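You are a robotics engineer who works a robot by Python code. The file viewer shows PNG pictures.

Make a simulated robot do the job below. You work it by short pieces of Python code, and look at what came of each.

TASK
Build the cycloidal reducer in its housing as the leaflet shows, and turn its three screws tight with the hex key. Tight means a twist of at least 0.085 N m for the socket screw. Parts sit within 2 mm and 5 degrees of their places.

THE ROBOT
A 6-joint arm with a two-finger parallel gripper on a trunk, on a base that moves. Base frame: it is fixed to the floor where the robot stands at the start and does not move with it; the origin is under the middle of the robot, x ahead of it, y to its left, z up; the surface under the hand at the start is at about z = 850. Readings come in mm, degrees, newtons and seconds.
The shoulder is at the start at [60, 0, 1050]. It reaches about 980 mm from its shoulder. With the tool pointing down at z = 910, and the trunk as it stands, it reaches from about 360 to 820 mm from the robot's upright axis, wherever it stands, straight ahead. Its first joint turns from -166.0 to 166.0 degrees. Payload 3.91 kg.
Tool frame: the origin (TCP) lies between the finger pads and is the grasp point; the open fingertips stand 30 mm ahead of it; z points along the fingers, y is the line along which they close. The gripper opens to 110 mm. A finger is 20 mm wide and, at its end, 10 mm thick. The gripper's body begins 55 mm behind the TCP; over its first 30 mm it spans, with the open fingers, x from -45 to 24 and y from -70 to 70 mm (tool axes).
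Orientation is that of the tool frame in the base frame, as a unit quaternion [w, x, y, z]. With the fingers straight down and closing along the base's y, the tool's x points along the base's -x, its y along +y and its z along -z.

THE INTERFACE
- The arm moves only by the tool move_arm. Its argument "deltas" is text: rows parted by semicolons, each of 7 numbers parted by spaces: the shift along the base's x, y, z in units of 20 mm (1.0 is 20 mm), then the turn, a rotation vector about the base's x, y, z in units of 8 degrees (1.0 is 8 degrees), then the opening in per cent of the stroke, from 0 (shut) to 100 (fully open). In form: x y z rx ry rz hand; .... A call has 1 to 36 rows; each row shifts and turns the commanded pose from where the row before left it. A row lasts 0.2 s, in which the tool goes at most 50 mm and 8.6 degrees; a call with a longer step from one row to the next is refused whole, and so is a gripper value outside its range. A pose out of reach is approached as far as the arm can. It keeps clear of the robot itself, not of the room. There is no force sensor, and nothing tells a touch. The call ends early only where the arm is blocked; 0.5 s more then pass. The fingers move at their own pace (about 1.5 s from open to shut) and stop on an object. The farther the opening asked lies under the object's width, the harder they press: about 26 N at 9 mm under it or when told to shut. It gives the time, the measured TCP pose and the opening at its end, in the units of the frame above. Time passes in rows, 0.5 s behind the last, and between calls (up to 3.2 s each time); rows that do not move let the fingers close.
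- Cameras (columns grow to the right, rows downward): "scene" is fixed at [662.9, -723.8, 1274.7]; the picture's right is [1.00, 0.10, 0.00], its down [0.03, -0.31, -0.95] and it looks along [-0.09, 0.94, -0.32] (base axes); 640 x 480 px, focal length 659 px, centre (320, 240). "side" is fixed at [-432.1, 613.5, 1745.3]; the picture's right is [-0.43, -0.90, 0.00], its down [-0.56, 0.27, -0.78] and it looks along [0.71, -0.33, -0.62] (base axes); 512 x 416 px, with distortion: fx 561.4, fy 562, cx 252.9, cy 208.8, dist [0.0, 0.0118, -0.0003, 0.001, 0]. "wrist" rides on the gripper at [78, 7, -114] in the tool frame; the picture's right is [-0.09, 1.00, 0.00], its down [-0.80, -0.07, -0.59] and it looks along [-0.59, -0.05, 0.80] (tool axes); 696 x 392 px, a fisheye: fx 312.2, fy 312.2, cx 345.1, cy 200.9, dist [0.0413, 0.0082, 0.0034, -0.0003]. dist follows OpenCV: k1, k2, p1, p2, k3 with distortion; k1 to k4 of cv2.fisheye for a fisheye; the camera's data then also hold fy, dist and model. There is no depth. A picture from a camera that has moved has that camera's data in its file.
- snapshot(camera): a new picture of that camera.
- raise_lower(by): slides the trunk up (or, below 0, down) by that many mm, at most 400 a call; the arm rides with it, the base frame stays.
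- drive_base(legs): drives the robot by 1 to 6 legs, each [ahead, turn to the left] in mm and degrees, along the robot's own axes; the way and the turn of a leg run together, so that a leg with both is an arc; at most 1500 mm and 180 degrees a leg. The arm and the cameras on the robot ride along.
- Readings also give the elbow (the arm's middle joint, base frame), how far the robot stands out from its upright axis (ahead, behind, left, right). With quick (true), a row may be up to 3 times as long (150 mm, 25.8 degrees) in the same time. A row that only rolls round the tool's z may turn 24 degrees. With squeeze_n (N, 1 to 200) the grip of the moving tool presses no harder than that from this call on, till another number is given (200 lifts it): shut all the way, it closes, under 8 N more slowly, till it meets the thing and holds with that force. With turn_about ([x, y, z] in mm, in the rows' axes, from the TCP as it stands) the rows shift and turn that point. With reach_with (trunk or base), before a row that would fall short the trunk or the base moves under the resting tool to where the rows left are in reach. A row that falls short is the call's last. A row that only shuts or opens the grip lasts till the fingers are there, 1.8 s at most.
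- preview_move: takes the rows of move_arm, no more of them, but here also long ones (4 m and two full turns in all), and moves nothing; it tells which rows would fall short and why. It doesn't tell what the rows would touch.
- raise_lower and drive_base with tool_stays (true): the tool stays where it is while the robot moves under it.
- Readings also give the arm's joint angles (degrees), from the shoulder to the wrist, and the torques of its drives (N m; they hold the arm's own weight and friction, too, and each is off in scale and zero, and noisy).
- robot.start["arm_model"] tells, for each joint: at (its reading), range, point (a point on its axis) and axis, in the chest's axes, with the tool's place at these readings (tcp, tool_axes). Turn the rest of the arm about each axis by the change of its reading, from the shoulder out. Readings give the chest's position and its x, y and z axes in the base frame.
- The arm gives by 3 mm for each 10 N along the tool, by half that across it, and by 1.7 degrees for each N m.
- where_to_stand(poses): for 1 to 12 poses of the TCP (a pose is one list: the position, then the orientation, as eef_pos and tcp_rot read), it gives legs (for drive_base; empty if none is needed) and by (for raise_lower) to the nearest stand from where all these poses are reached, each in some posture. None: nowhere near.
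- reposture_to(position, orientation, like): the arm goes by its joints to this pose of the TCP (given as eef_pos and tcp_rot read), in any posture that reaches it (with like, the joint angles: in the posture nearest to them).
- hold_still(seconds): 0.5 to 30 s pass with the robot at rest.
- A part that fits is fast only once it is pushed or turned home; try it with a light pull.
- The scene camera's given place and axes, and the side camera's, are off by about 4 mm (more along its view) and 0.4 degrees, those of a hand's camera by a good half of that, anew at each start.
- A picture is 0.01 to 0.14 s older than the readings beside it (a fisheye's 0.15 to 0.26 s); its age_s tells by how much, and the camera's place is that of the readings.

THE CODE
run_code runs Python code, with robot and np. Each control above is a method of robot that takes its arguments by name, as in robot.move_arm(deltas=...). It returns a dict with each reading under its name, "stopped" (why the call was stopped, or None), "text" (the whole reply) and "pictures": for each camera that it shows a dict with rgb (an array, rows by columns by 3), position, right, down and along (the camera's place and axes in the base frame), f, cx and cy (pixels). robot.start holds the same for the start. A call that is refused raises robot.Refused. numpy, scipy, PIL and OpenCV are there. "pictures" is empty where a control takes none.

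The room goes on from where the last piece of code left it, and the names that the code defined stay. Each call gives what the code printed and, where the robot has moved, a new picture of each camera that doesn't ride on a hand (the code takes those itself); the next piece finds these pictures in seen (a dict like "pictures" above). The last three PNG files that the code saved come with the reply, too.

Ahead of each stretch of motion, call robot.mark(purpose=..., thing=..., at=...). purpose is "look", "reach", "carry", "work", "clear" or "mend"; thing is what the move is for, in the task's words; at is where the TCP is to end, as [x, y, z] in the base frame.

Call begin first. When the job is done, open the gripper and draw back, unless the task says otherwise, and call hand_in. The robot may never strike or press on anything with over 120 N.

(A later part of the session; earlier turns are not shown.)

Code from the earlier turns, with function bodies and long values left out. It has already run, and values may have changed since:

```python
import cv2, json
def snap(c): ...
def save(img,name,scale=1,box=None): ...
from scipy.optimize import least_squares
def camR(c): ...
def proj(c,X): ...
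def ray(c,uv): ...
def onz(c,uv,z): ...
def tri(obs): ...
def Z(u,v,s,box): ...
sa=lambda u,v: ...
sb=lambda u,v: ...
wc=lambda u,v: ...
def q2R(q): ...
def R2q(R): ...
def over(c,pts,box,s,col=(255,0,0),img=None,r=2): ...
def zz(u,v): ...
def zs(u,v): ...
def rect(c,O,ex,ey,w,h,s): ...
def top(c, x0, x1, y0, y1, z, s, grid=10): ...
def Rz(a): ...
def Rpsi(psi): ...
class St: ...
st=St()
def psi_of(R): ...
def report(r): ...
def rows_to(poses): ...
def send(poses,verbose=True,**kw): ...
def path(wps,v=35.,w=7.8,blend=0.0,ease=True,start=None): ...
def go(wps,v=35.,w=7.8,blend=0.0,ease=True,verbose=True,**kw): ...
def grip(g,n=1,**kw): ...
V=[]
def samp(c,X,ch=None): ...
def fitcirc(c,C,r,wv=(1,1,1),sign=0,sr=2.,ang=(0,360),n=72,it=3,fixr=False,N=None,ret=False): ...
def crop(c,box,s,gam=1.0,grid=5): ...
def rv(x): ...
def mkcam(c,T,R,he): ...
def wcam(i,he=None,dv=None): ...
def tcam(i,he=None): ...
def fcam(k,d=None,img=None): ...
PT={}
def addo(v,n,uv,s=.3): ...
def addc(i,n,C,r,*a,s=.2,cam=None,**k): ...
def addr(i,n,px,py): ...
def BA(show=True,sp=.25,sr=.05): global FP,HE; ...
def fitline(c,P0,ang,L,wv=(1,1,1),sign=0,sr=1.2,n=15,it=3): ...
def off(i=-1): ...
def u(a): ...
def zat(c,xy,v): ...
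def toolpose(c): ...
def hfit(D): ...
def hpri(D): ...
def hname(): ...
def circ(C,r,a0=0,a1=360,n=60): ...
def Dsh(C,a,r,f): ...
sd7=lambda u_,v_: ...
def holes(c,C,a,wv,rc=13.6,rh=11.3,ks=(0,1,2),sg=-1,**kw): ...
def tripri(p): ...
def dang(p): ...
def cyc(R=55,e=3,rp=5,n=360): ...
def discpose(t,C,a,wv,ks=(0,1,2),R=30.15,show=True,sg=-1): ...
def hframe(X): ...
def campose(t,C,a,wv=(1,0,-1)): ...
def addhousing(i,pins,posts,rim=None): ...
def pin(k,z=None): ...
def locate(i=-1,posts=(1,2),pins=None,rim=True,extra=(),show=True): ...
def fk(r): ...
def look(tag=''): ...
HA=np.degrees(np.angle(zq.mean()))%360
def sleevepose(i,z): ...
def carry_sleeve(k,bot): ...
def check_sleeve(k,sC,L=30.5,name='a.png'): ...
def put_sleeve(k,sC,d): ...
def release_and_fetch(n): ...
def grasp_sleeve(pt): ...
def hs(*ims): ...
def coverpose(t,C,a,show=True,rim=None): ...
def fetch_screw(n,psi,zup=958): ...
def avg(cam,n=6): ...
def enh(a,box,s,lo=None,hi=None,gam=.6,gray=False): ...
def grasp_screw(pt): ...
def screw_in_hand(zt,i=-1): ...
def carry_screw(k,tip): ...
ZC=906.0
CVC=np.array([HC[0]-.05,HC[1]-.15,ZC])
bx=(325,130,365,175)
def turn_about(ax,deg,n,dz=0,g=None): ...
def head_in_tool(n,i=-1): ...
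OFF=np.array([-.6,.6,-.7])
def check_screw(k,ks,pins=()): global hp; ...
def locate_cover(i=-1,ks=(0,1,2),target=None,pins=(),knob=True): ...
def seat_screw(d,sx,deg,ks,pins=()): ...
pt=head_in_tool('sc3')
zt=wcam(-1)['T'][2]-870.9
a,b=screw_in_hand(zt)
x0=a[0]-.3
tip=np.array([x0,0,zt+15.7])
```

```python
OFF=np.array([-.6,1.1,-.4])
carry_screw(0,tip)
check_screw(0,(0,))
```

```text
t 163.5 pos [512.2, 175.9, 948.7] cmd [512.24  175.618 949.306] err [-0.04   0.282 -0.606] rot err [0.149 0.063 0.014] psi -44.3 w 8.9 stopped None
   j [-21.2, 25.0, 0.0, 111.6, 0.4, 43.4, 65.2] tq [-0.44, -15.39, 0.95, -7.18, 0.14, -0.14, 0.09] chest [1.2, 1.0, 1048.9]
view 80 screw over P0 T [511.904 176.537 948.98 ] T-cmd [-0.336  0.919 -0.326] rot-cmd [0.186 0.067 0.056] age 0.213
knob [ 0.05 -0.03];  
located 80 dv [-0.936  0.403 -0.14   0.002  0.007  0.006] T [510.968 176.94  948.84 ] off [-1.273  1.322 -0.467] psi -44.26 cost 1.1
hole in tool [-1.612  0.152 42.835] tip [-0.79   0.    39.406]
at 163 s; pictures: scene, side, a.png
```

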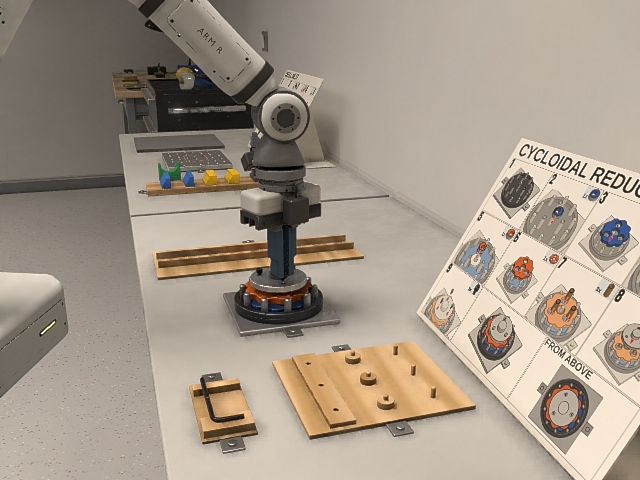

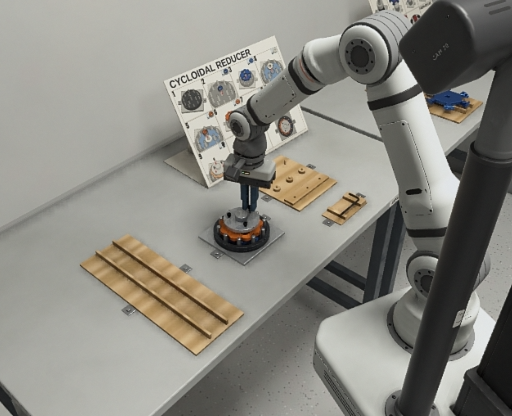

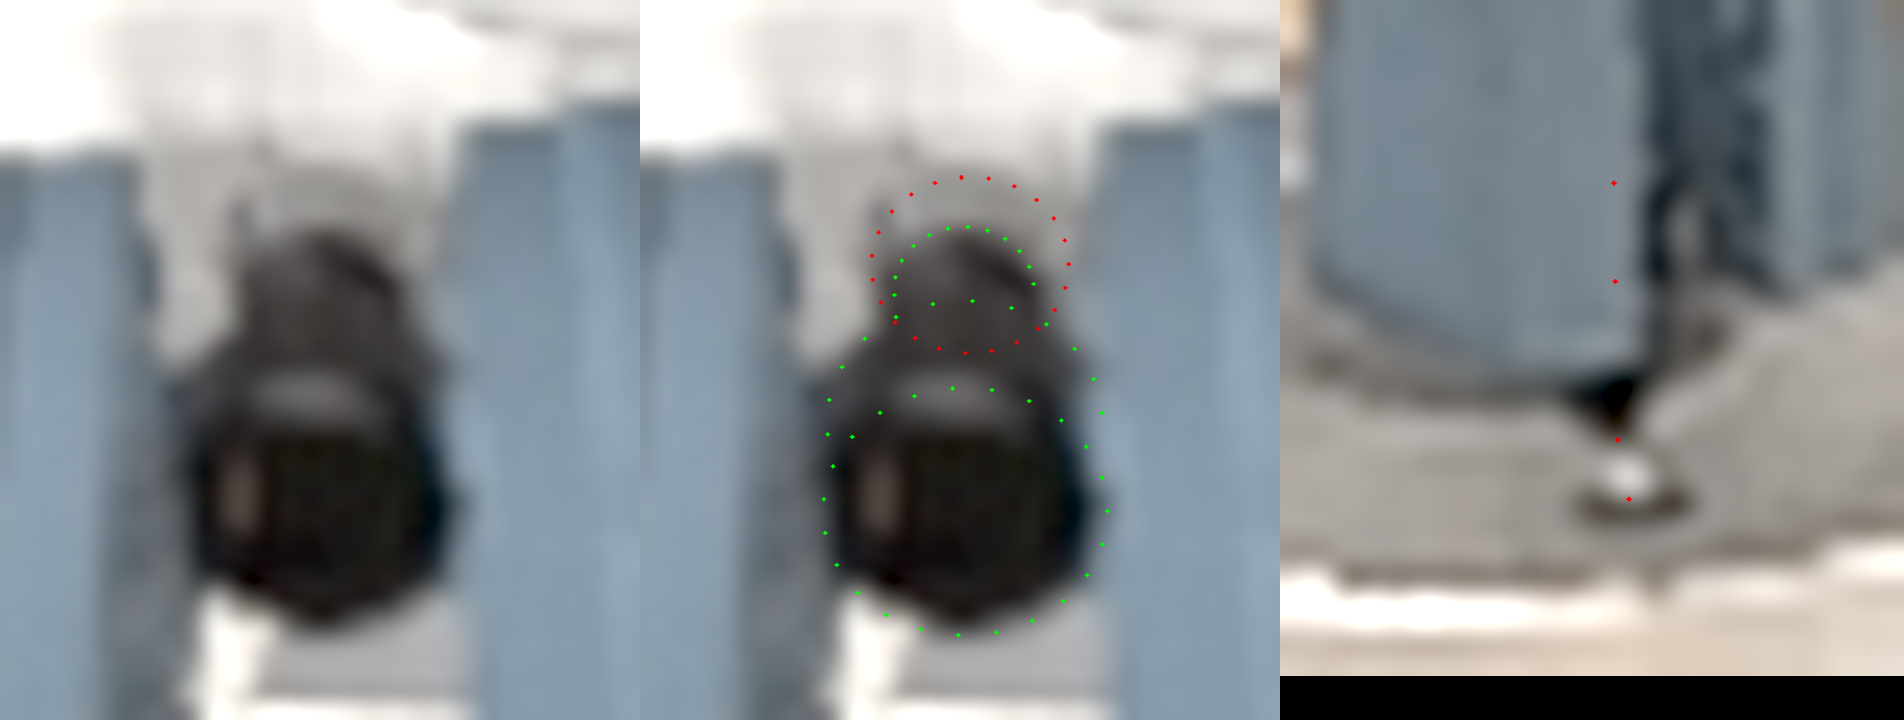

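```python
c=wcam(-1)
bb=(240,60,460,260)
a1=enh(V[-1]['avg'],bb,5,0,255)
pts=np.vstack([circ(np.array([*CVC[:2],ZC]),42.5,n=60),circ(np.array([*CVC[:2],918]),15,n=30),circ(np.array([*CVC[:2],ZC]),15,n=30)]+[circ(np.array([*PT['P%d'%k][:2],914.6]),4.5,n=12) for k in (1,2)]+[circ(PT[n],3,n=8) for n in PT if n.startswith('pin')])
over(c,pts,bb,5,img=a1,r=1.2);save(a1,'a.png');print(list(PT.keys()))
```

```text
['orange0', 'blue0', 'white0', 'tc1', 'tc3', 'tc2', 'sc1', 'sc2', 'sc3', 'klugS', 'P0', 'P1', 'P2', 'pin0', 'pin1', 'pin2', 'pin3', 'pin4', 'pin5', 'pin6', 'pin7', 'pin8', 'pin9', 'bd_c', 'bd_0', 'bd_1', 'bd_2', 'od_c', 'od_0', 'od_1', 'od_2', 'cv_c', 'cv_0', 'cv_1', 'pedB', 'pedA', 'slA', 'slB', 'slC']
at 163 s; pictures: a.png
```

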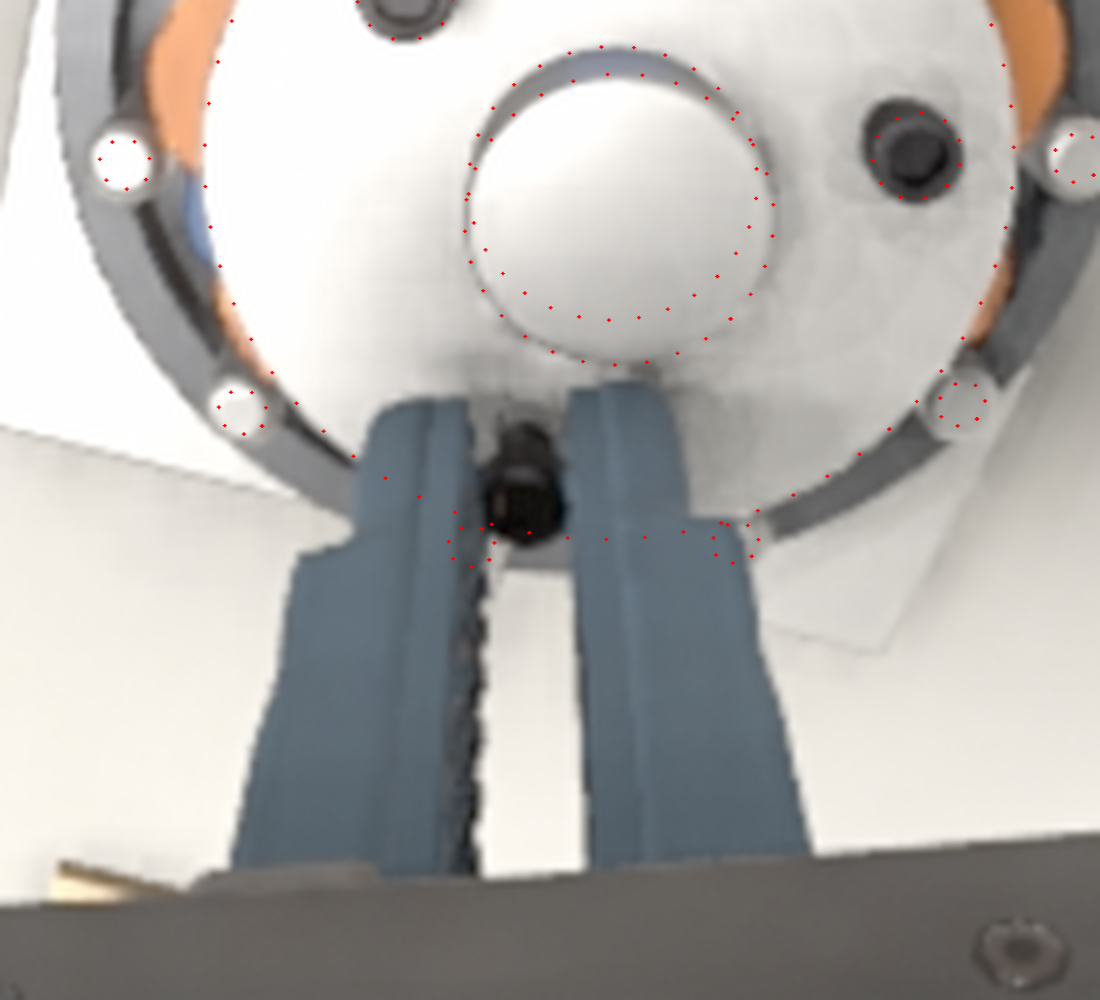

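```python
c=locate_cover(ks=(),pins=(2,3,4,5,6,7,8,9))
X=CVC+30*u(HA);X[2]=ZC;hp=c['Rt'].T@(X-c['T']);print(hp,tip, c['Rt'].T@(PT['P0']-c['T']))
```

```text
pin4 [ 0.07 -0.08]; pin7 [-0.02 -0.04]; pin8 [-0.11  0.06]; pin9 [-0.28  0.09]; knob [0.33 0.14];  
located 80 dv [-0.546  0.584 -0.211 -0.007 -0.009  0.196] T [511.358 177.121 948.769] off [-0.882  1.503 -0.537] psi -44.07 cost 6.4
[-1.444 -0.258 42.765] [-0.79   0.    39.406] [-1.417 -0.174 49.767]
at 163 s; pictures: none, as the robot has not moved
```

```python
ok=seat_screw((-.5,-.1),np.array([x0,0,0]),-44,ks=(),pins=(2,3,4,6,7,8,9));print(ok)
```

```text
t 165.0 pos [512.2, 175.0, 938.5] cmd [512.528 175.197 937.406] err [-0.328 -0.197  1.094] rot err [0.299 0.126 0.014] psi -44.3 w 8.8 stopped None
   j [-21.0, 26.0, 0.0, 111.9, 0.5, 42.0, 64.8] tq [1.55, -13.64, 0.86, -4.96, -0.17, -0.17, -0.01] chest [0.9, 1.1, 1049.1]
view 81 screw in hole T [512.465 175.347 938.294] T-cmd [-0.063  0.15   0.888] rot-cmd [0.253 0.017 0.123] age 0.198
pin3 [ 0.4  -0.24]; pin4 [ 0.46 -0.12]; pin6 [-0.11 -0.12]; pin7 [ 0.12 -0.01]; pin8 [-0.   -0.02]; pin9 [-0.19 -0.01];  
located 81 dv [ 0.212  0.777  0.012 -0.026  0.01   0.17 ] T [512.677 176.124 938.307] off [0.149 0.927 0.9  ] psi -44.03 cost 4.3
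head top z 914.6004730520574
t 166.7 pos [512.1, 175.1, 938.4] cmd [513.07  175.435 937.106] err [-0.97  -0.335  1.294] rot err [ 0.082 -0.08   0.426] psi -87.9 w 8.8 stopped None
   j [-21.2, 26.0, 0.0, 111.9, 0.1, 41.9, 109.1] tq [0.17, -13.86, 0.88, -5.41, 0.16, -0.25, 0.09] chest [0.9, 1.0, 1049.0]
view 82 screw started T [512.12  175.125 938.351] T-cmd [-0.95  -0.31   1.245] rot-cmd [ 0.092 -0.103  0.302] age 0.217
pin2 [-0.09 -0.31]; pin3 [ 0.12 -0.32]; pin6 [ 0.14 -0.03]; pin7 [-0.02  0.07]; pin8 [-0.24  0.07];  
located 82 dv [ 0.417  1.045 -0.044  0.009  0.01   0.768] T [512.537 176.17  938.307] off [-0.532  0.735  1.201] psi -87.25 cost 14.6
t 167.8 pos [512.1, 175.0, 938.4] cmd [513.07  175.435 941.606] err [-0.97  -0.435 -3.206] rot err [0.162 0.002 0.102] psi -88.2 w 8.8 stopped None
   j [-21.1, 25.9, 0.0, 112.0, 0.3, 41.9, 109.1] tq [1.31, -18.26, 0.82, -7.34, -0.28, 0.23, 0.03] chest [1.4, 1.4, 1048.8]
view 83 screw pulled T [512.508 175.439 939.524] T-cmd [-0.562  0.004 -2.083] rot-cmd [ 0.165 -0.061  0.098] age 0.201
pin2 [-0.   -0.13]; pin3 [0.08 0.01]; pin6 [0.03 0.  ]; pin7 [-0.01 -0.03]; pin8 [-0.17 -0.  ];  
located 83 dv [ 0.117  0.783 -1.013  0.005 -0.007  0.088] T [512.624 176.222 938.51 ] off [-0.445  0.787 -3.096] psi -88.13 cost 3.6
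rise 0.20311531566937902
True
at 168 s; pictures: scene, side, a.png
```

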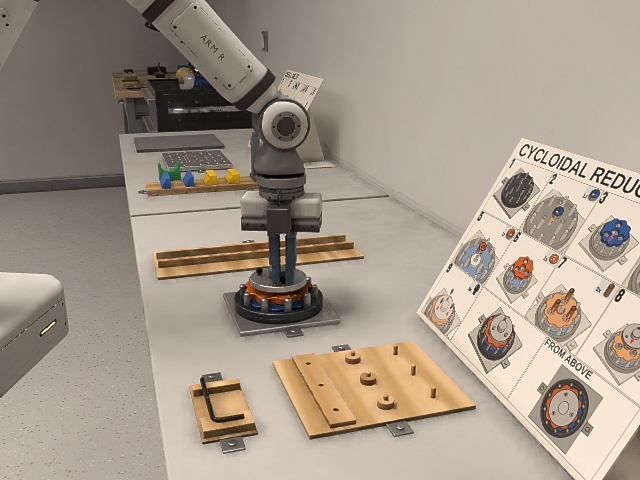

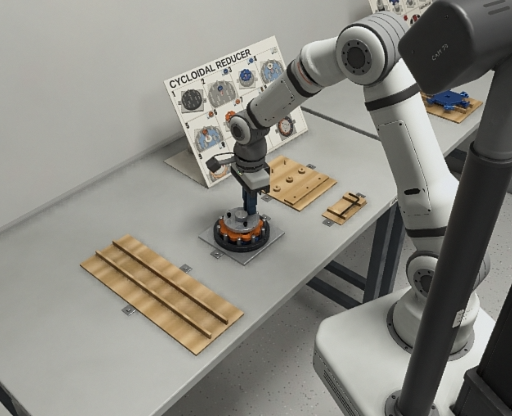

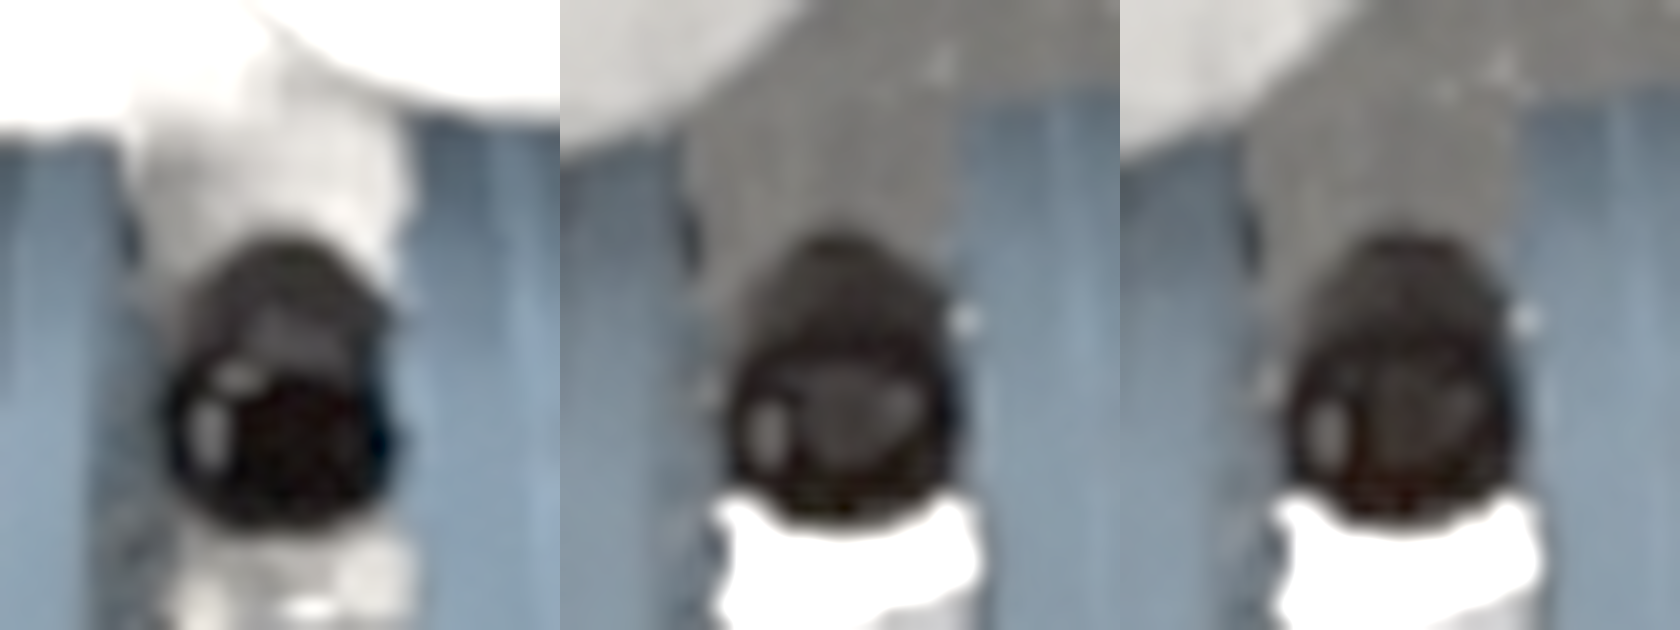

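```python
robot.mark(purpose='clear',thing='socket screw',at=list(st.p+[0,0,-2.5]))
p=st.p+[0,0,-2.5]; send([(p,st.R,0),(p,st.R,17)])
look('screw 3 released');V[-1]['avg']=avg('wrist',24);c=locate_cover(ks=(),pins=(2,3,4,6,7,8),knob=False)
ims=[]
for k in range(3):
    X=np.array([*PT['P%d'%k][:2],914.6]);uv=proj(c,X)[0].astype(int);b_=(uv[0]-16,uv[1]-16,uv[0]+16,uv[1]+16)
    ims.append(enh(V[-1]['avg'],b_,18,10,130))
save(hs(*ims),'a.png');save(V[-1]['avg'].astype(np.uint8) if not isinstance(V[-1]['avg'],dict) else V[-1]['avg'],'b.png',2)
```

```text
t 168.5 pos [513.3, 174.0, 938.0] cmd [513.07  175.435 939.106] err [ 0.23  -1.435 -1.106] rot err [0.162 0.002 0.102] psi -88.2 w 16.4 stopped None
   j [-21.0, 26.0, 0.0, 112.0, 0.4, 41.8, 108.9] tq [-0.27, -16.24, 0.92, -6.62, 0.07, -0.08, 0.07] chest [1.3, 1.1, 1049.0]
view 84 screw 3 released T [512.576 174.696 938.213] T-cmd [-0.494 -0.738 -0.893] rot-cmd [ 0.2   -0.06   0.093] age 0.202
pin2 [-0.14  0.08]; pin3 [ 0.06 -0.2 ]; pin4 [-0.25  0.02]; pin6 [ 0.11 -0.06]; pin7 [0.05 0.04]; pin8 [-0.13  0.01];  
located 84 dv [0.063 0.885 0.105 0.012 0.015 0.079] T [512.639 175.581 938.318] off [-0.431  0.146 -0.788] psi -88.15 cost 3.8
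at 169 s; pictures: scene, side, a.png, b.png
```

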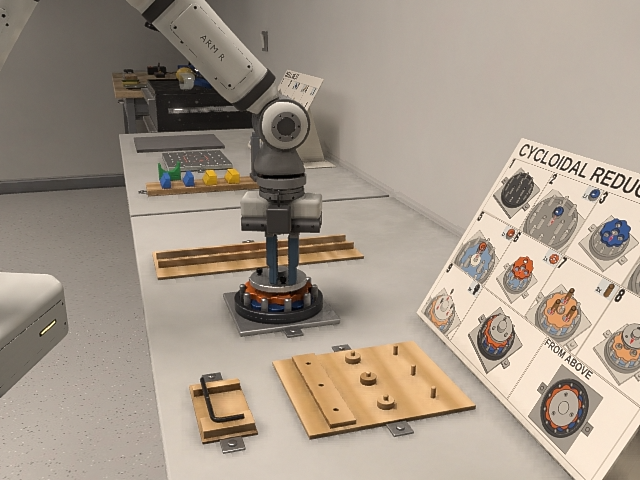

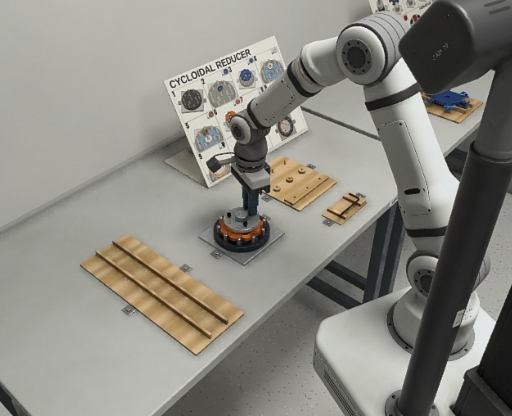

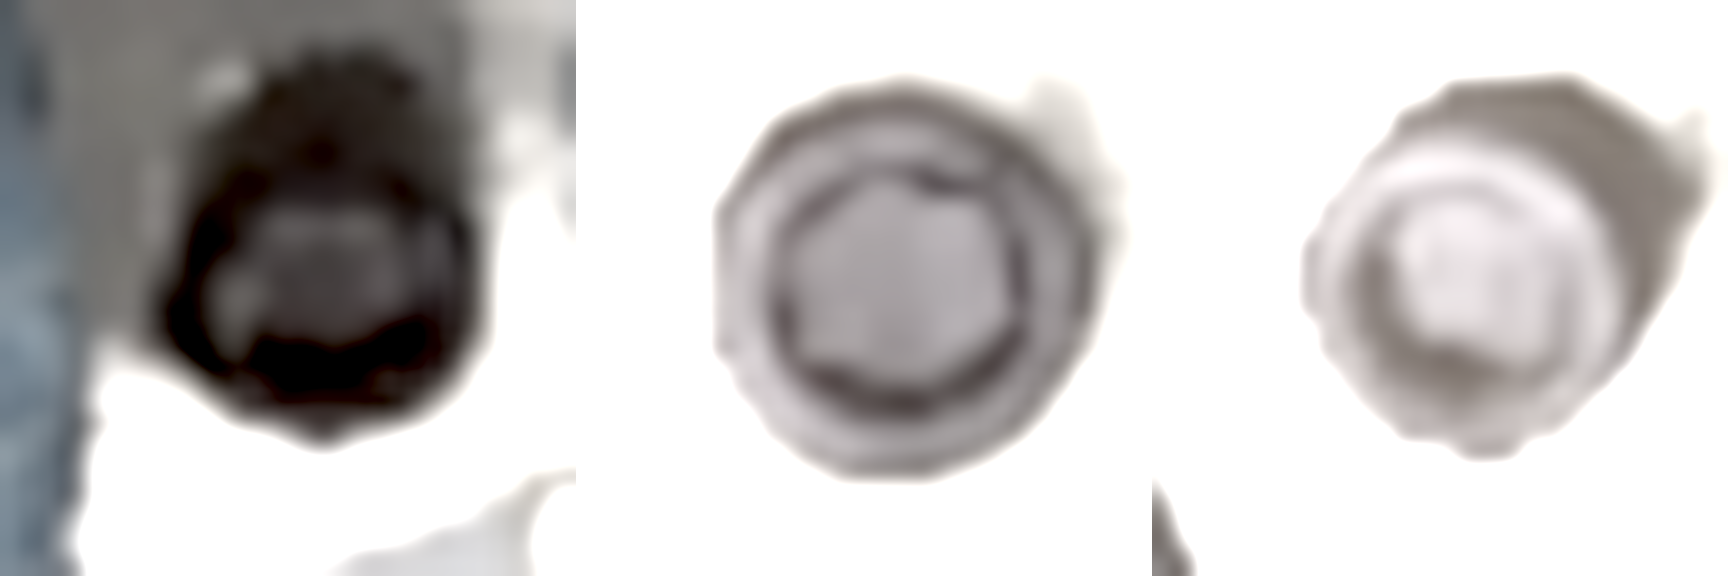

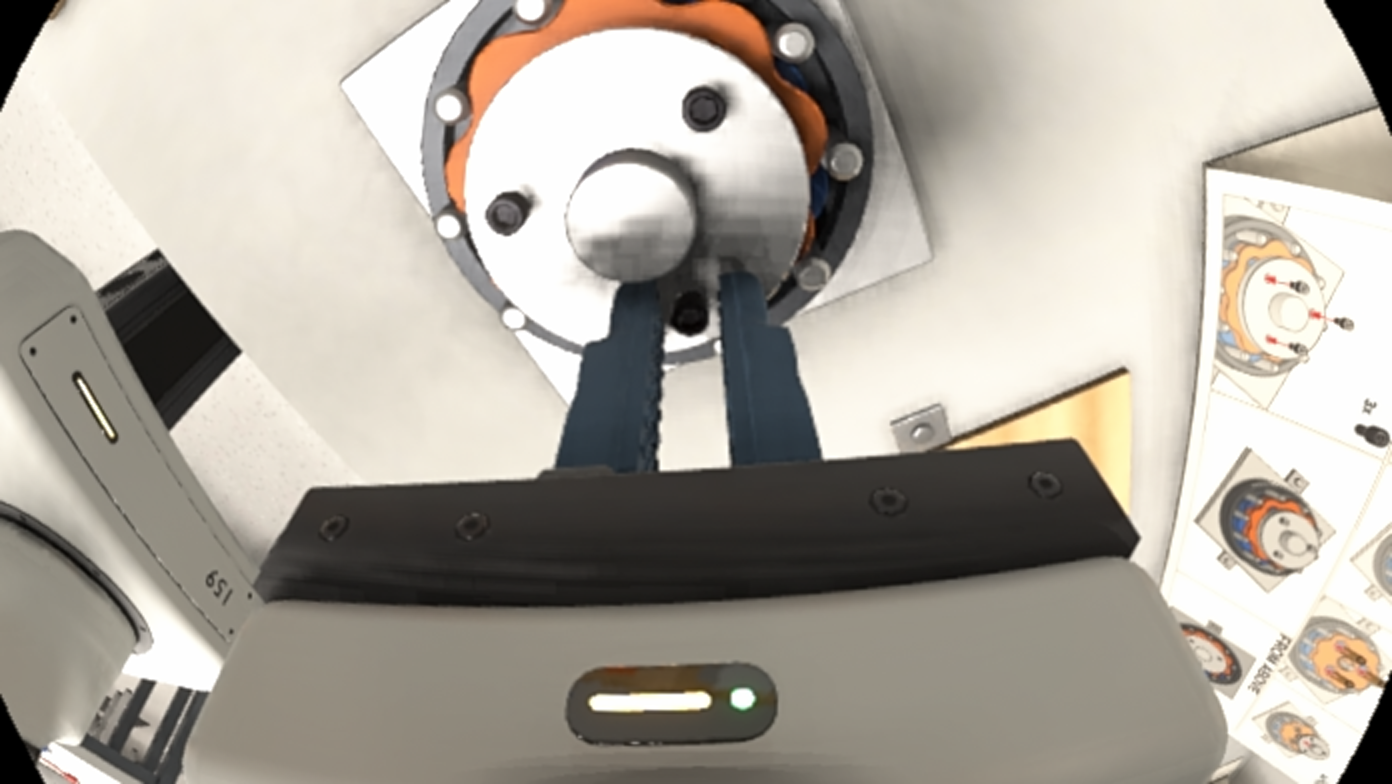

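```python
from scipy.ndimage import map_coordinates
def samp(c,img,P):
    P=np.asarray(P,float);sh=P.shape[:-1];uv=proj(c,P.reshape(-1,3))
    g=img.mean(2) if img.ndim==3 else img
    return map_coordinates(g,[uv[:,1],uv[:,0]],order=3,mode='nearest').reshape(sh)
def topg(c,img,C,hw,s,lo,hi):
    xs=np.arange(-hw,hw,1/s);X,Y=np.meshgrid(xs,-xs);P=np.stack([C[0]+X,C[1]+Y,np.full_like(X,C[2])],-1)
    g=samp(c,img,P);return np.repeat((np.clip((g-lo)/(hi-lo),0,1)*255).astype(np.uint8)[...,None],3,2)
A=V[84]['avg'].astype(float);c=wcam(84)
save(hs(*[topg(c,A,[*PT['P%d'%k][:2],914.6],7,40,lo,hi) for k,lo,hi in((0,0,60),(1,40,110),(2,50,130))]),'a.png')
```

```text
at 169 s; pictures: a.png
```

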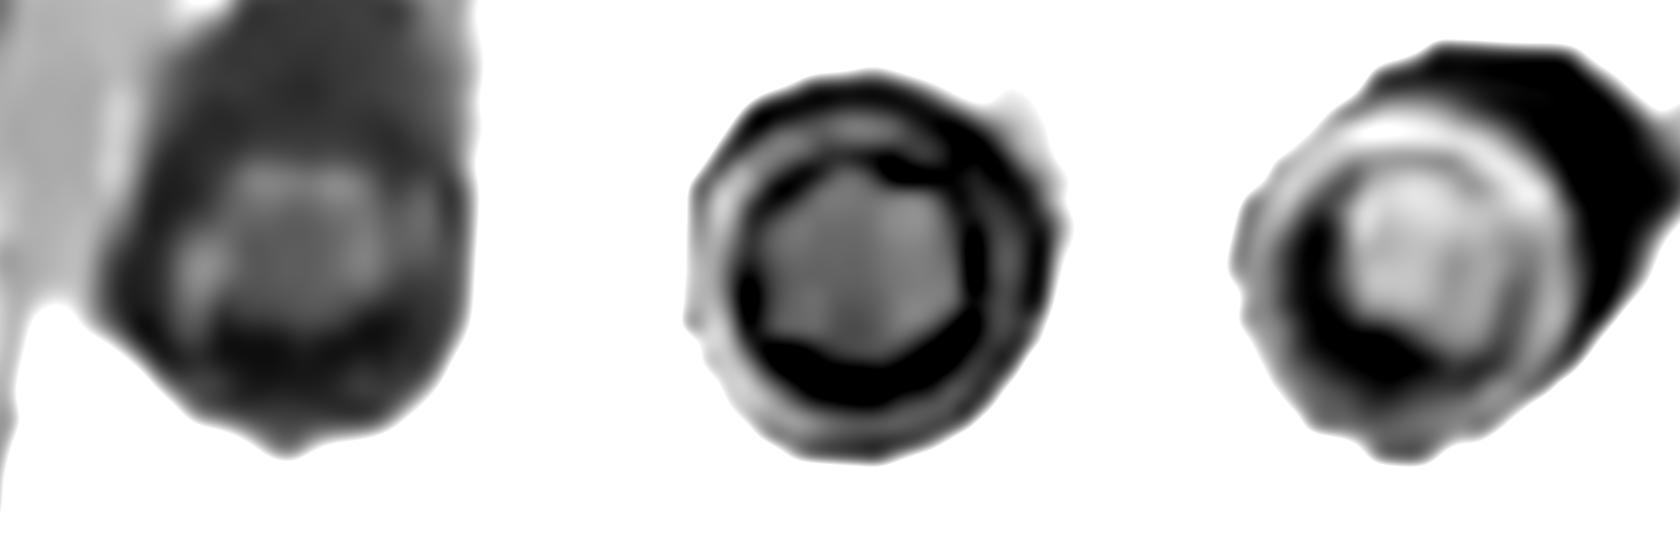

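```python
def sampg(c,img,P):
    P=np.asarray(P,float);sh=P.shape[:-1];uv=proj(c,P.reshape(-1,3))
    g=img.mean(2) if img.ndim==3 else img
    return map_coordinates(g.astype(float),[uv[:,1],uv[:,0]],order=3,mode='nearest').reshape(sh)
def topg(c,img,C,hw,s,lo,hi):
    xs=np.arange(-hw,hw,1/s);X,Y=np.meshgrid(xs,-xs);P=np.stack([C[0]+X,C[1]+Y,np.full_like(X,C[2])],-1)
    g=sampg(c,img,P);return np.repeat((np.clip((g-lo)/(hi-lo),0,1)*255).astype(np.uint8)[...,None],3,2)
def samp(c,X):
    uv=proj(c,X);im=c['rgb']
    return np.stack([map_coordinates(im[...,k].astype(float),[uv[:,1],uv[:,0]],order=1,mode='nearest') for k in range(3)],1)
c=locate_cover(ks=(),pins=(2,3,4,6,7,8),knob=False)
KC=np.array([470,-85,868.])
for i in range(len(V)):
    c=wcam(i);uv=proj(c,np.array([[447,-39,868],[484,-121,868],[513,-112,868.]]));d=np.linalg.norm(KC-c['position']);
    ang=np.degrees(np.arccos((KC-c['position'])@c['along']/d))
    if ang<70 and (uv[:,1]<215).all() and (uv[:,1]>0).all() and (uv[:,0]>0).all() and (uv[:,0]<696).all(): print(i,V[i]['tag'],np.round(c['position']),round(d),np.round(uv).tolist())
```

```text
pin2 [-0.04  0.07]; pin3 [ 0.13 -0.1 ]; pin4 [-0.25  0.02]; pin6 [0.1  0.01]; pin7 [0.06 0.06]; pin8 [-0.13 -0.  ];  
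located 84 dv [0.093 0.916 0.15  0.013 0.021 0.076] T [512.669 175.612 938.363] off [-0.401  0.178 -0.744] psi -88.15 cost 4.3
0 start [ 400.  161. 1289.] 493 [[202.0, 56.0], [161.0, 92.0], [171.0, 108.0]]
1 tray high [ 645.   96. 1104.] 346 [[95.0, 104.0], [131.0, 184.0], [154.0, 184.0]]
16 over spacer [ 623.   63. 1030.] 267 [[54.0, 108.0], [107.0, 211.0], [136.0, 213.0]]
24 orange cam over shaft [ 424.  222. 1052.] 361 [[48.0, 141.0], [28.0, 192.0], [47.0, 213.0]]
at 169 s; pictures: none, as the robot has not moved
```

```python
cand=[]
for i in range(len(V)):
    c=wcam(i);uv=proj(c,np.array([[447,-39,868],[484,-121,868],[513,-112,868.]]));d=np.linalg.norm(KC-c['position'])
    ang=np.degrees(np.arccos((KC-c['position'])@c['along']/d))
    if ang<68 and (uv[:,1]<260).sum()>=2 and (uv[:,1]>0).all() and (uv[:,0]>0).all() and (uv[:,0]<696).all() and d<330: cand.append(i);print(i,V[i]['tag'],np.round(c['position']),round(d),np.round(uv).tolist())
ims=[top(wcam(i),425,535,-150,-15,868,3) for i in cand[:18]]
for im,i in zip(ims,cand): cv2.putText(im,str(i),(250,60),0,1,(255,0,255),2)
rows=[hs(*ims[k:k+6]) for k in range(0,len(ims),6)];W=max(r.shape[1] for r in rows)
save(np.vstack([np.pad(r,((0,0),(0,W-r.shape[1]),(0,0))) for r in rows]),'a.png')
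SA=avg('scene',24);DA=avg('side',24)
save(hs(enh(SA,(180,365,270,455),10,0,255,.8),enh(DA,(315,185,375,230),14,0,255,.8)),'b.png')
```

```text
2 blue cam low [ 682.   75. 1026.] 309 [[21.0, 146.0], [80.0, 232.0], [102.0, 231.0]]
3 blue cam around [ 689.   76. 1002.] 303 [[5.0, 176.0], [73.0, 260.0], [94.0, 259.0]]
4 blue cam gripped [ 689.   76. 1003.] 303 [[4.0, 176.0], [72.0, 260.0], [94.0, 259.0]]
16 over spacer [ 623.   63. 1030.] 267 [[54.0, 108.0], [107.0, 211.0], [136.0, 213.0]]
17 spacer gripped [ 623.   63. 1007.] 254 [[29.0, 122.0], [90.0, 230.0], [120.0, 232.0]]
22 over orange cam 2 [ 708.  -16. 1020.] 291 [[552.0, 269.0], [627.0, 195.0], [615.0, 176.0]]
23 orange cam gripped [ 708.  -16. 1002.] 282 [[561.0, 284.0], [641.0, 208.0], [630.0, 189.0]]
at 169 s; pictures: a.png, b.png
```

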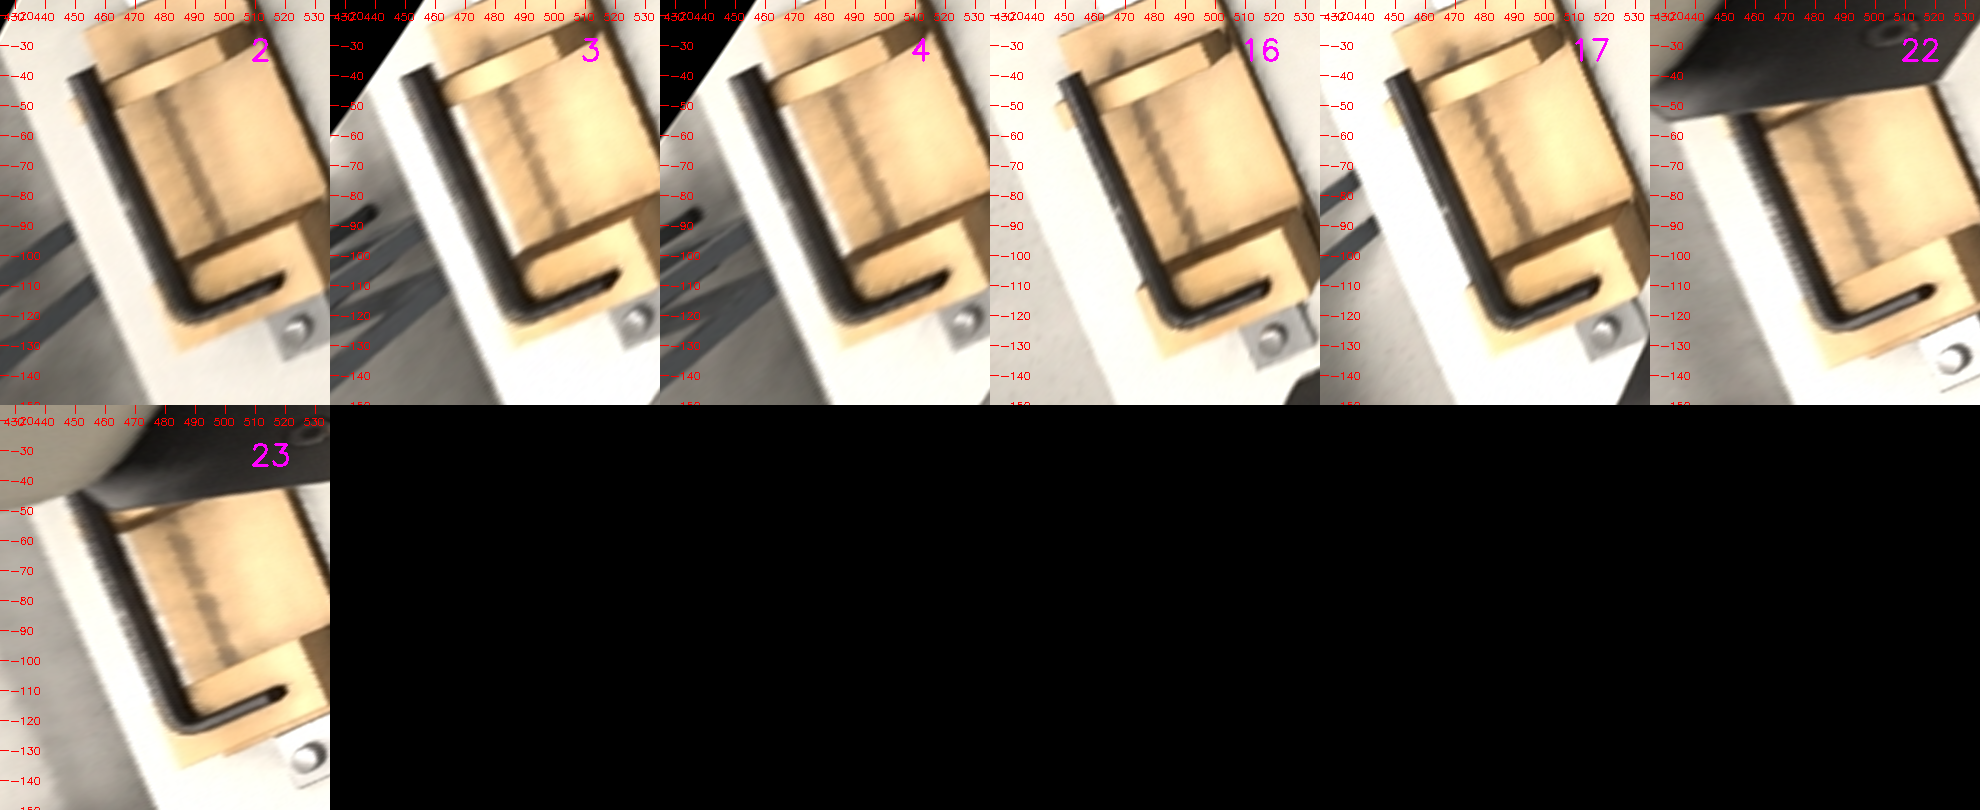

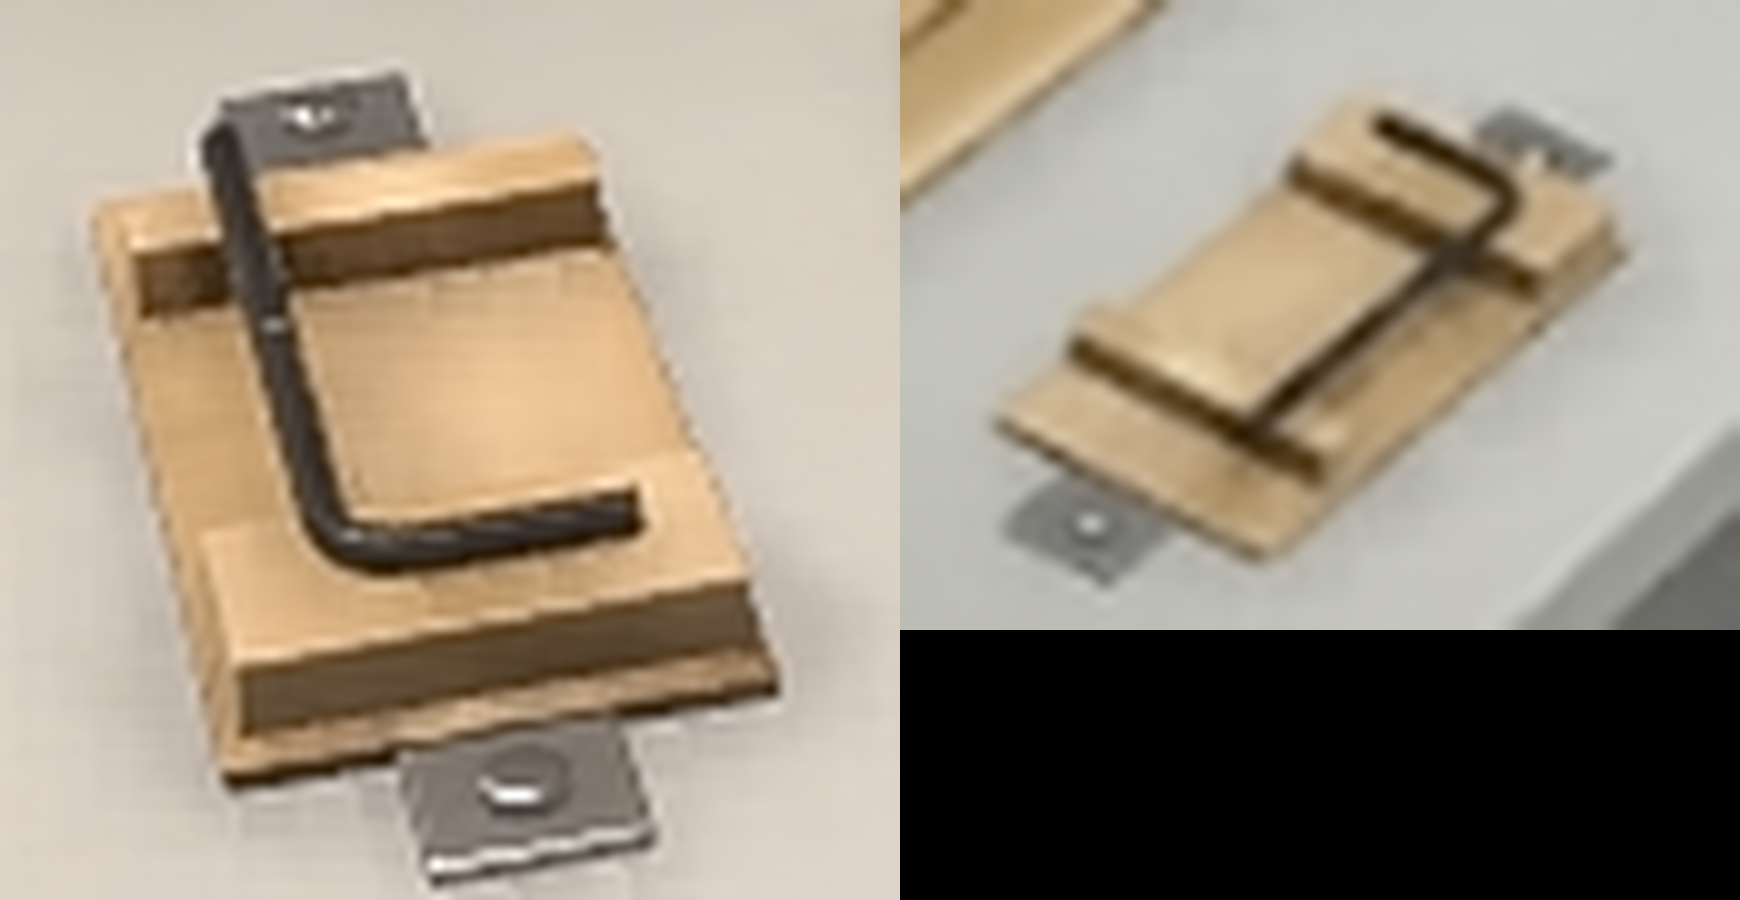

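```python
cS=fcam('S',img=V[-1]['S']);cD=fcam('D',img=V[-1]['D'])
cS=dict(cS);cS['rgb']=SA;cD=dict(cD);cD['rgb']=DA
def barpts(c,A,B,n=12,hw=7.,img=None,thr=.5):
    """centre points (pixels) of a dark bar near the segment AB, and its width in mm"""
    img=c['rgb'] if img is None else img
    A=np.array(A,float);B=np.array(B,float);t=(B-A)/np.linalg.norm(B-A);out=[];ws=[]
    for f in np.linspace(0,1,n):
        P=A+(B-A)*f;v=P-c['position'];nn=np.cross(t,v);nn/=np.linalg.norm(nn)
        ds=np.linspace(-hw,hw,141);g=sampg(c,img,P+ds[:,None]*nn)
        k=np.argmin(np.convolve(g,np.ones(25)/25,'same')[25:-25])+25;lo=g[max(k-8,0):k+9].mean()
        e=[]
        for sg in(-1,1):
            seg=g[k::sg];hi=seg[:55].max();th=lo+thr*(hi-lo);j=np.argmax(seg>th)
            if j==0 or hi-lo<25: break
            e.append(ds[k]+sg*(j-1+(th-seg[j-1])/(seg[j]-seg[j-1]))*(ds[1]-ds[0]))
        if len(e)==2: out.append(proj(c,P+np.mean(e)*nn)[0]);ws.append(e[1]-e[0])
    return np.array(out),np.array(ws)
K0=np.array([485,-123.5,868.]);th=113.7
cams={'S':cS,'D':cD,**{i:wcam(i) for i in(0,1,2,16,17,22,23)}}
ob=[]
for n,c in cams.items():
    for arm,(a_,b_) in (('L',(20,55 if n in(22,23) else 72)),('S',(10,26))):
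        d=u(th) if arm=='L' else u(th-90)
        uv,w=barpts(c,K0+a_*d,K0+b_*d,n=12 if arm=='L' else 6)
        if len(uv): ob.append((n,arm,uv));print(n,arm,len(uv),'w %.2f'%np.median(w))
def lres(c,uv,P,d):
    R_=np.array([ray(c,q) for q in uv]).reshape(len(uv),-1)[:,-3:];nn=np.cross(R_,d);nn/=np.linalg.norm(nn,axis=1)[:,None]
    return nn@(P-c['position'])
def res(x): return np.concatenate([lres(cams[n],uv,x[:3],u(x[3]) if arm=='L' else u(x[3]-90))*(.5 if n in('D',0) else 1) for n,arm,uv in ob])
s=least_squares(res,[*K0,th],loss='soft_l1',f_scale=.4);print(s.x)
for n,arm,uv in ob: print(n,arm,np.round(lres(cams[n],uv,s.x[:3],u(s.x[3]) if arm=='L' else u(s.x[3]-90)).mean(),2))
K0=s.x[:3].copy();KTH=s.x[3]
```

```text
S L 10 w 5.08
S S 6 w 5.42
D L 9 w 4.58
D S 6 w 5.20
0 L 11 w 5.77
0 S 6 w 4.74
1 L 12 w 4.81
1 S 6 w 4.70
2 L 12 w 5.10
2 S 6 w 4.85
16 L 12 w 5.14
16 S 6 w 5.00
17 L 12 w 5.19
17 S 6 w 5.04
22 L 12 w 4.83
22 S 6 w 5.45
23 L 12 w 4.95
23 S 6 w 5.49
[ 484.289 -125.169  865.905  112.837]
S L 0.19
S S 0.02
D L -0.34
D S 0.18
0 L -0.69
0 S 0.47
1 L -0.31
1 S 1.1
2 L -0.53
2 S 0.74
16 L -0.25
16 S -0.52
17 L 0.2
17 S -0.36
22 L 0.59
22 S -0.84
23 L 0.39
23 S 0.11
at 169 s; pictures: none, as the robot has not moved
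```

```python
eL=u(KTH);eS=u(KTH-90)
def sp(x,y): return np.array([180+(x+.5)/10-.5,365+(y+.5)/10-.5])
def kf(X): X=np.array(X).reshape(-1,3)[0];return np.round([(X-K0)@eL,(X-K0)@eS,X[2]],1)
for n,q,z in [('blk top nl',(240,662),863.2),('blk top nr',(748,578),863.2),('blk top fl',(203,535),863.2),('blk top fr',(697,452),863.2),('blk bot nl',(245,733),853.7),('blk bot nr',(752,650),853.7),
  ('base top nl',(222,770),853.7),('base top nr',(775,675),853.7),('base bot nl',(225,790),850.5),('rail top nl',(135,250),863.2),('rail top nr',(598,180),863.2),('rail bot nl',(142,318),853.7),('rail bot nr',(607,243),853.7),('rail top fr',(578,132),863.2),('base fl',(92,208),853.7),('short tip',(640,510),865.9),('long tip',(220,145),865.9)]:
    print(n,kf(onz(cS,sp(*q),z)))
def KP(l,s_,z): return np.array([*(K0+l*eL+s_*eS)[:2],z])
def edges(P,n=12): return np.vstack([np.linspace(P[i],P[(i+1)%len(P)],n) for i in range(len(P))])
def rackpts(L=92,S=34,zt_=863.2,zb=853.7):
    o=[edges([KP(-9,-12,zt_),KP(-9,44,zt_),KP(16,44,zt_),KP(16,-12,zt_)]),edges([KP(74,-12,zt_),KP(74,44,zt_),KP(84,44,zt_),KP(84,-12,zt_)]),edges([KP(-12,-15,zb),KP(-12,47,zb),KP(102,47,zb),KP(102,-15,zb)],20)]
    return np.vstack(o),np.vstack([np.linspace(KP(0,0,K0[2]),KP(L,0,K0[2]),10),np.linspace(KP(0,0,K0[2]),KP(0,S,K0[2]),5)])
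def showrack(c,s,img=None,**kw):
    a,b=rackpts(**kw);uv=proj(c,a);bb=tuple(int(v) for v in(max(uv[:,0].min()-5,0),max(uv[:,1].min()-12,0),uv[:,0].max()+6,uv[:,1].max()+6))
    im=enh(c['rgb'] if img is None else img,bb,s,0,255,.9);over(c,a,bb,s,(0,0,255),img=im,r=1.3);over(c,b,bb,s,(255,0,0),img=im,r=2);return im
save(hs(showrack(cS,9),showrack(wcam(16),5),showrack(wcam(22),5)),'a.png')
```

```text
blk top nl [-11.4 -12.  863.2]
blk top nr [-11.4  42.6 863.2]
blk top fl [ 13.4 -12.8 863.2]
blk top fr [ 14.2  41.9 863.2]
blk bot nl [-10.4 -11.8 853.7]
blk bot nr [-10.8  42.9 853.7]
base top nl [-16.2 -14.9 853.7]
base top nr [-16.   44.3 853.7]
base bot nl [-15.2 -14.7 850.5]
rail top nl [ 74.6 -13.3 863.2]
rail top nr [ 75.   41.6 863.2]
rail bot nl [ 75.1 -13.  853.7]
rail bot nr [ 76.3  42.6 853.7]
rail top fr [ 86.8  41.3 863.2]
base fl [101.8 -16.  853.7]
short tip [  0.6  33.1 865.9]
long tip [ 91.2  -1.2 865.9]
at 169 s; pictures: none, as the robot has not moved
```

```python
def rackpts(L=91,S=33,zt_=863.2,zb=853.7):
    o=[edges([KP(-11,-12.5,zt_),KP(-11,42.3,zt_),KP(14,42.3,zt_),KP(14,-12.5,zt_)]),edges([KP(75,-12.5,zt_),KP(75,42.3,zt_),KP(86,42.3,zt_),KP(86,-12.5,zt_)]),edges([KP(-16,-15,zb),KP(-16,44.5,zb),KP(102,44.5,zb),KP(102,-15,zb)],20)]
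    return np.vstack(o),np.vstack([np.linspace(KP(0,0,K0[2]),KP(L,0,K0[2]),10),np.linspace(KP(0,0,K0[2]),KP(0,S,K0[2]),5)])
im=hs(showrack(cS,8),showrack(wcam(16),4),showrack(wcam(22),4)); print(im.shape,im.dtype); save(im,'c.png')
```

```text
(660, 1696, 3) uint8
at 169 s; pictures: c.png
```

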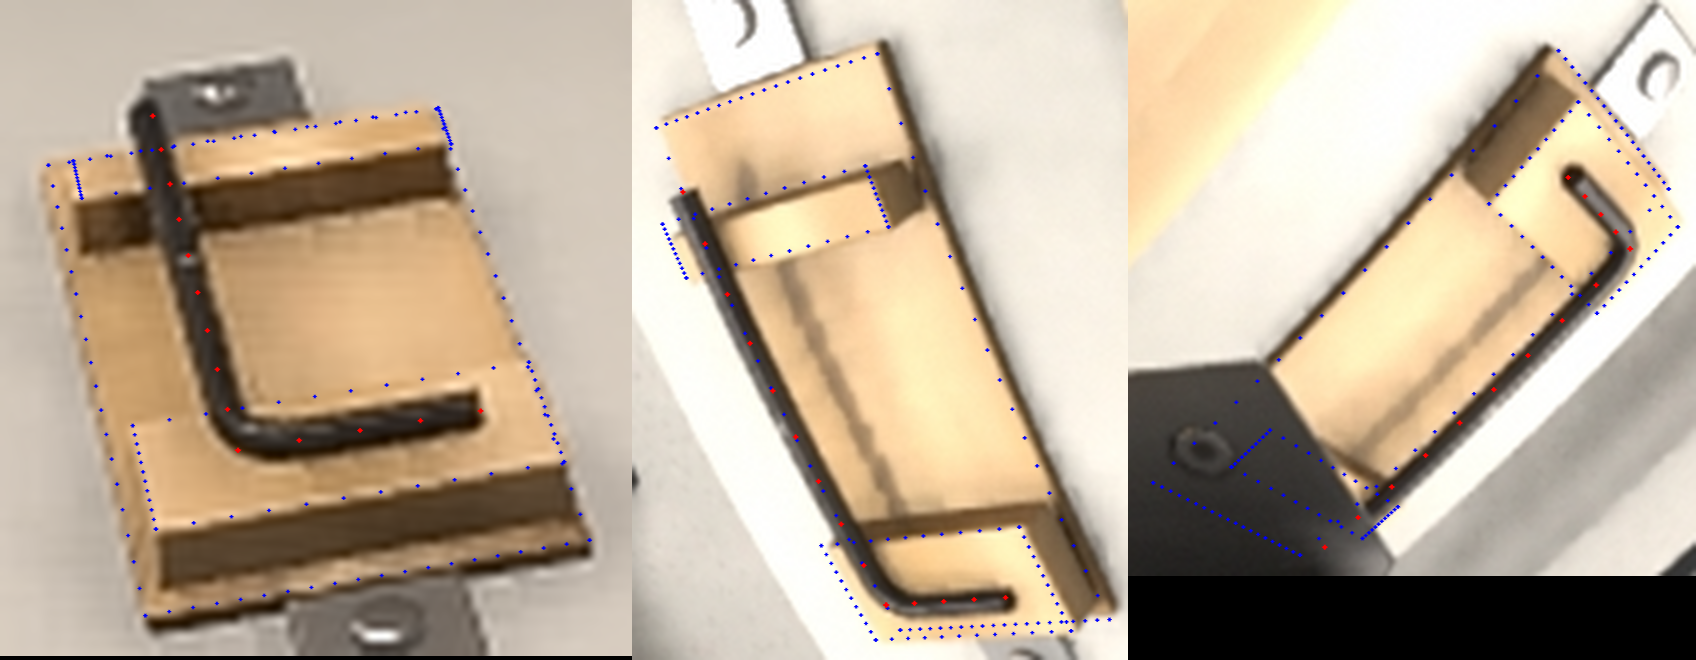

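```python
def toolrect(i,cam='S',x0=-90,x1=130,z0=-260,z1=45,s=3.2,y=0):
    c=wcam(i);cs=fcam(cam,img=V[i][cam]);R=c['Rt'];O=c['T']+R@[x0,y,z0]
    im=rect(cs,O,R[:,0],R[:,2],x1-x0,z1-z0,s).copy()
    for x in range(int(np.ceil(x0/10))*10,x1,10):
        cv2.line(im,(int((x-x0)*s),0),(int((x-x0)*s),6),(255,0,0),1)
        if x%20==0: cv2.putText(im,str(x),(int((x-x0)*s)-10,18),0,.35,(255,0,0),1)
    for z in range(int(np.ceil(z0/10))*10,z1,10):
        cv2.line(im,(0,int((z-z0)*s)),(6,int((z-z0)*s)),(255,0,0),1)
        if z%20==0: cv2.putText(im,str(z),(8,int((z-z0)*s)+4),0,.35,(255,0,0),1)
    return im
print([(i,round(psi_of(V[i]['cR']))) for i in range(len(V))])
a=toolrect(70,y=0);b=toolrect(70,x0=-40,x1=40,z0=-70,z1=40,s=8,y=-22)
for x in(-10,10): cv2.line(b,(int((x+40)*8),0),(int((x+40)*8),880),(0,255,0),1)
save(hs(a,b),'a.png')
```

```text
[(0, 0), (1, -66), (2, -73), (3, -76), (4, -76), (5, -66), (6, -69), (7, -69), (8, -69), (9, -46), (10, -46), (11, -46), (12, -66), (13, -66), (14, -66), (15, -66), (16, -66), (17, -66), (18, -66), (19, -66), (20, -66), (21, 89), (22, 146), (23, 146), (24, -6), (25, -6), (26, -6), (27, -6), (28, -6), (29, -17), (30, -17), (31, -67), (32, -67), (33, -67), (34, -67), (35, -67), (36, -67), (37, 24), (38, 24), (39, 24), (40, 24), (41, 24), (42, 24), (43, 24), (44, 24), (45, 24), (46, 24), (47, 24), (48, 24), (49, 24), (50, 24), (51, 24), (52, 24), (53, 24), (54, 24), (55, 68), (56, 68), (57, 53), (58, 53), (59, 53), (60, 53), (61, 53), (62, 53), (63, 79), (64, 79), (65, 79), (66, 79), (67, 36), (68, 36), (69, 36), (70, 16), (71, 16), (72, 16), (73, 16), (74, 16), (75, -32), (76, -32), (77, -32), (78, -44), (79, -44), (80, -44), (81, -44), (82, -88), (83, -88), (84, -88)]
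at 169 s; pictures: a.png
```

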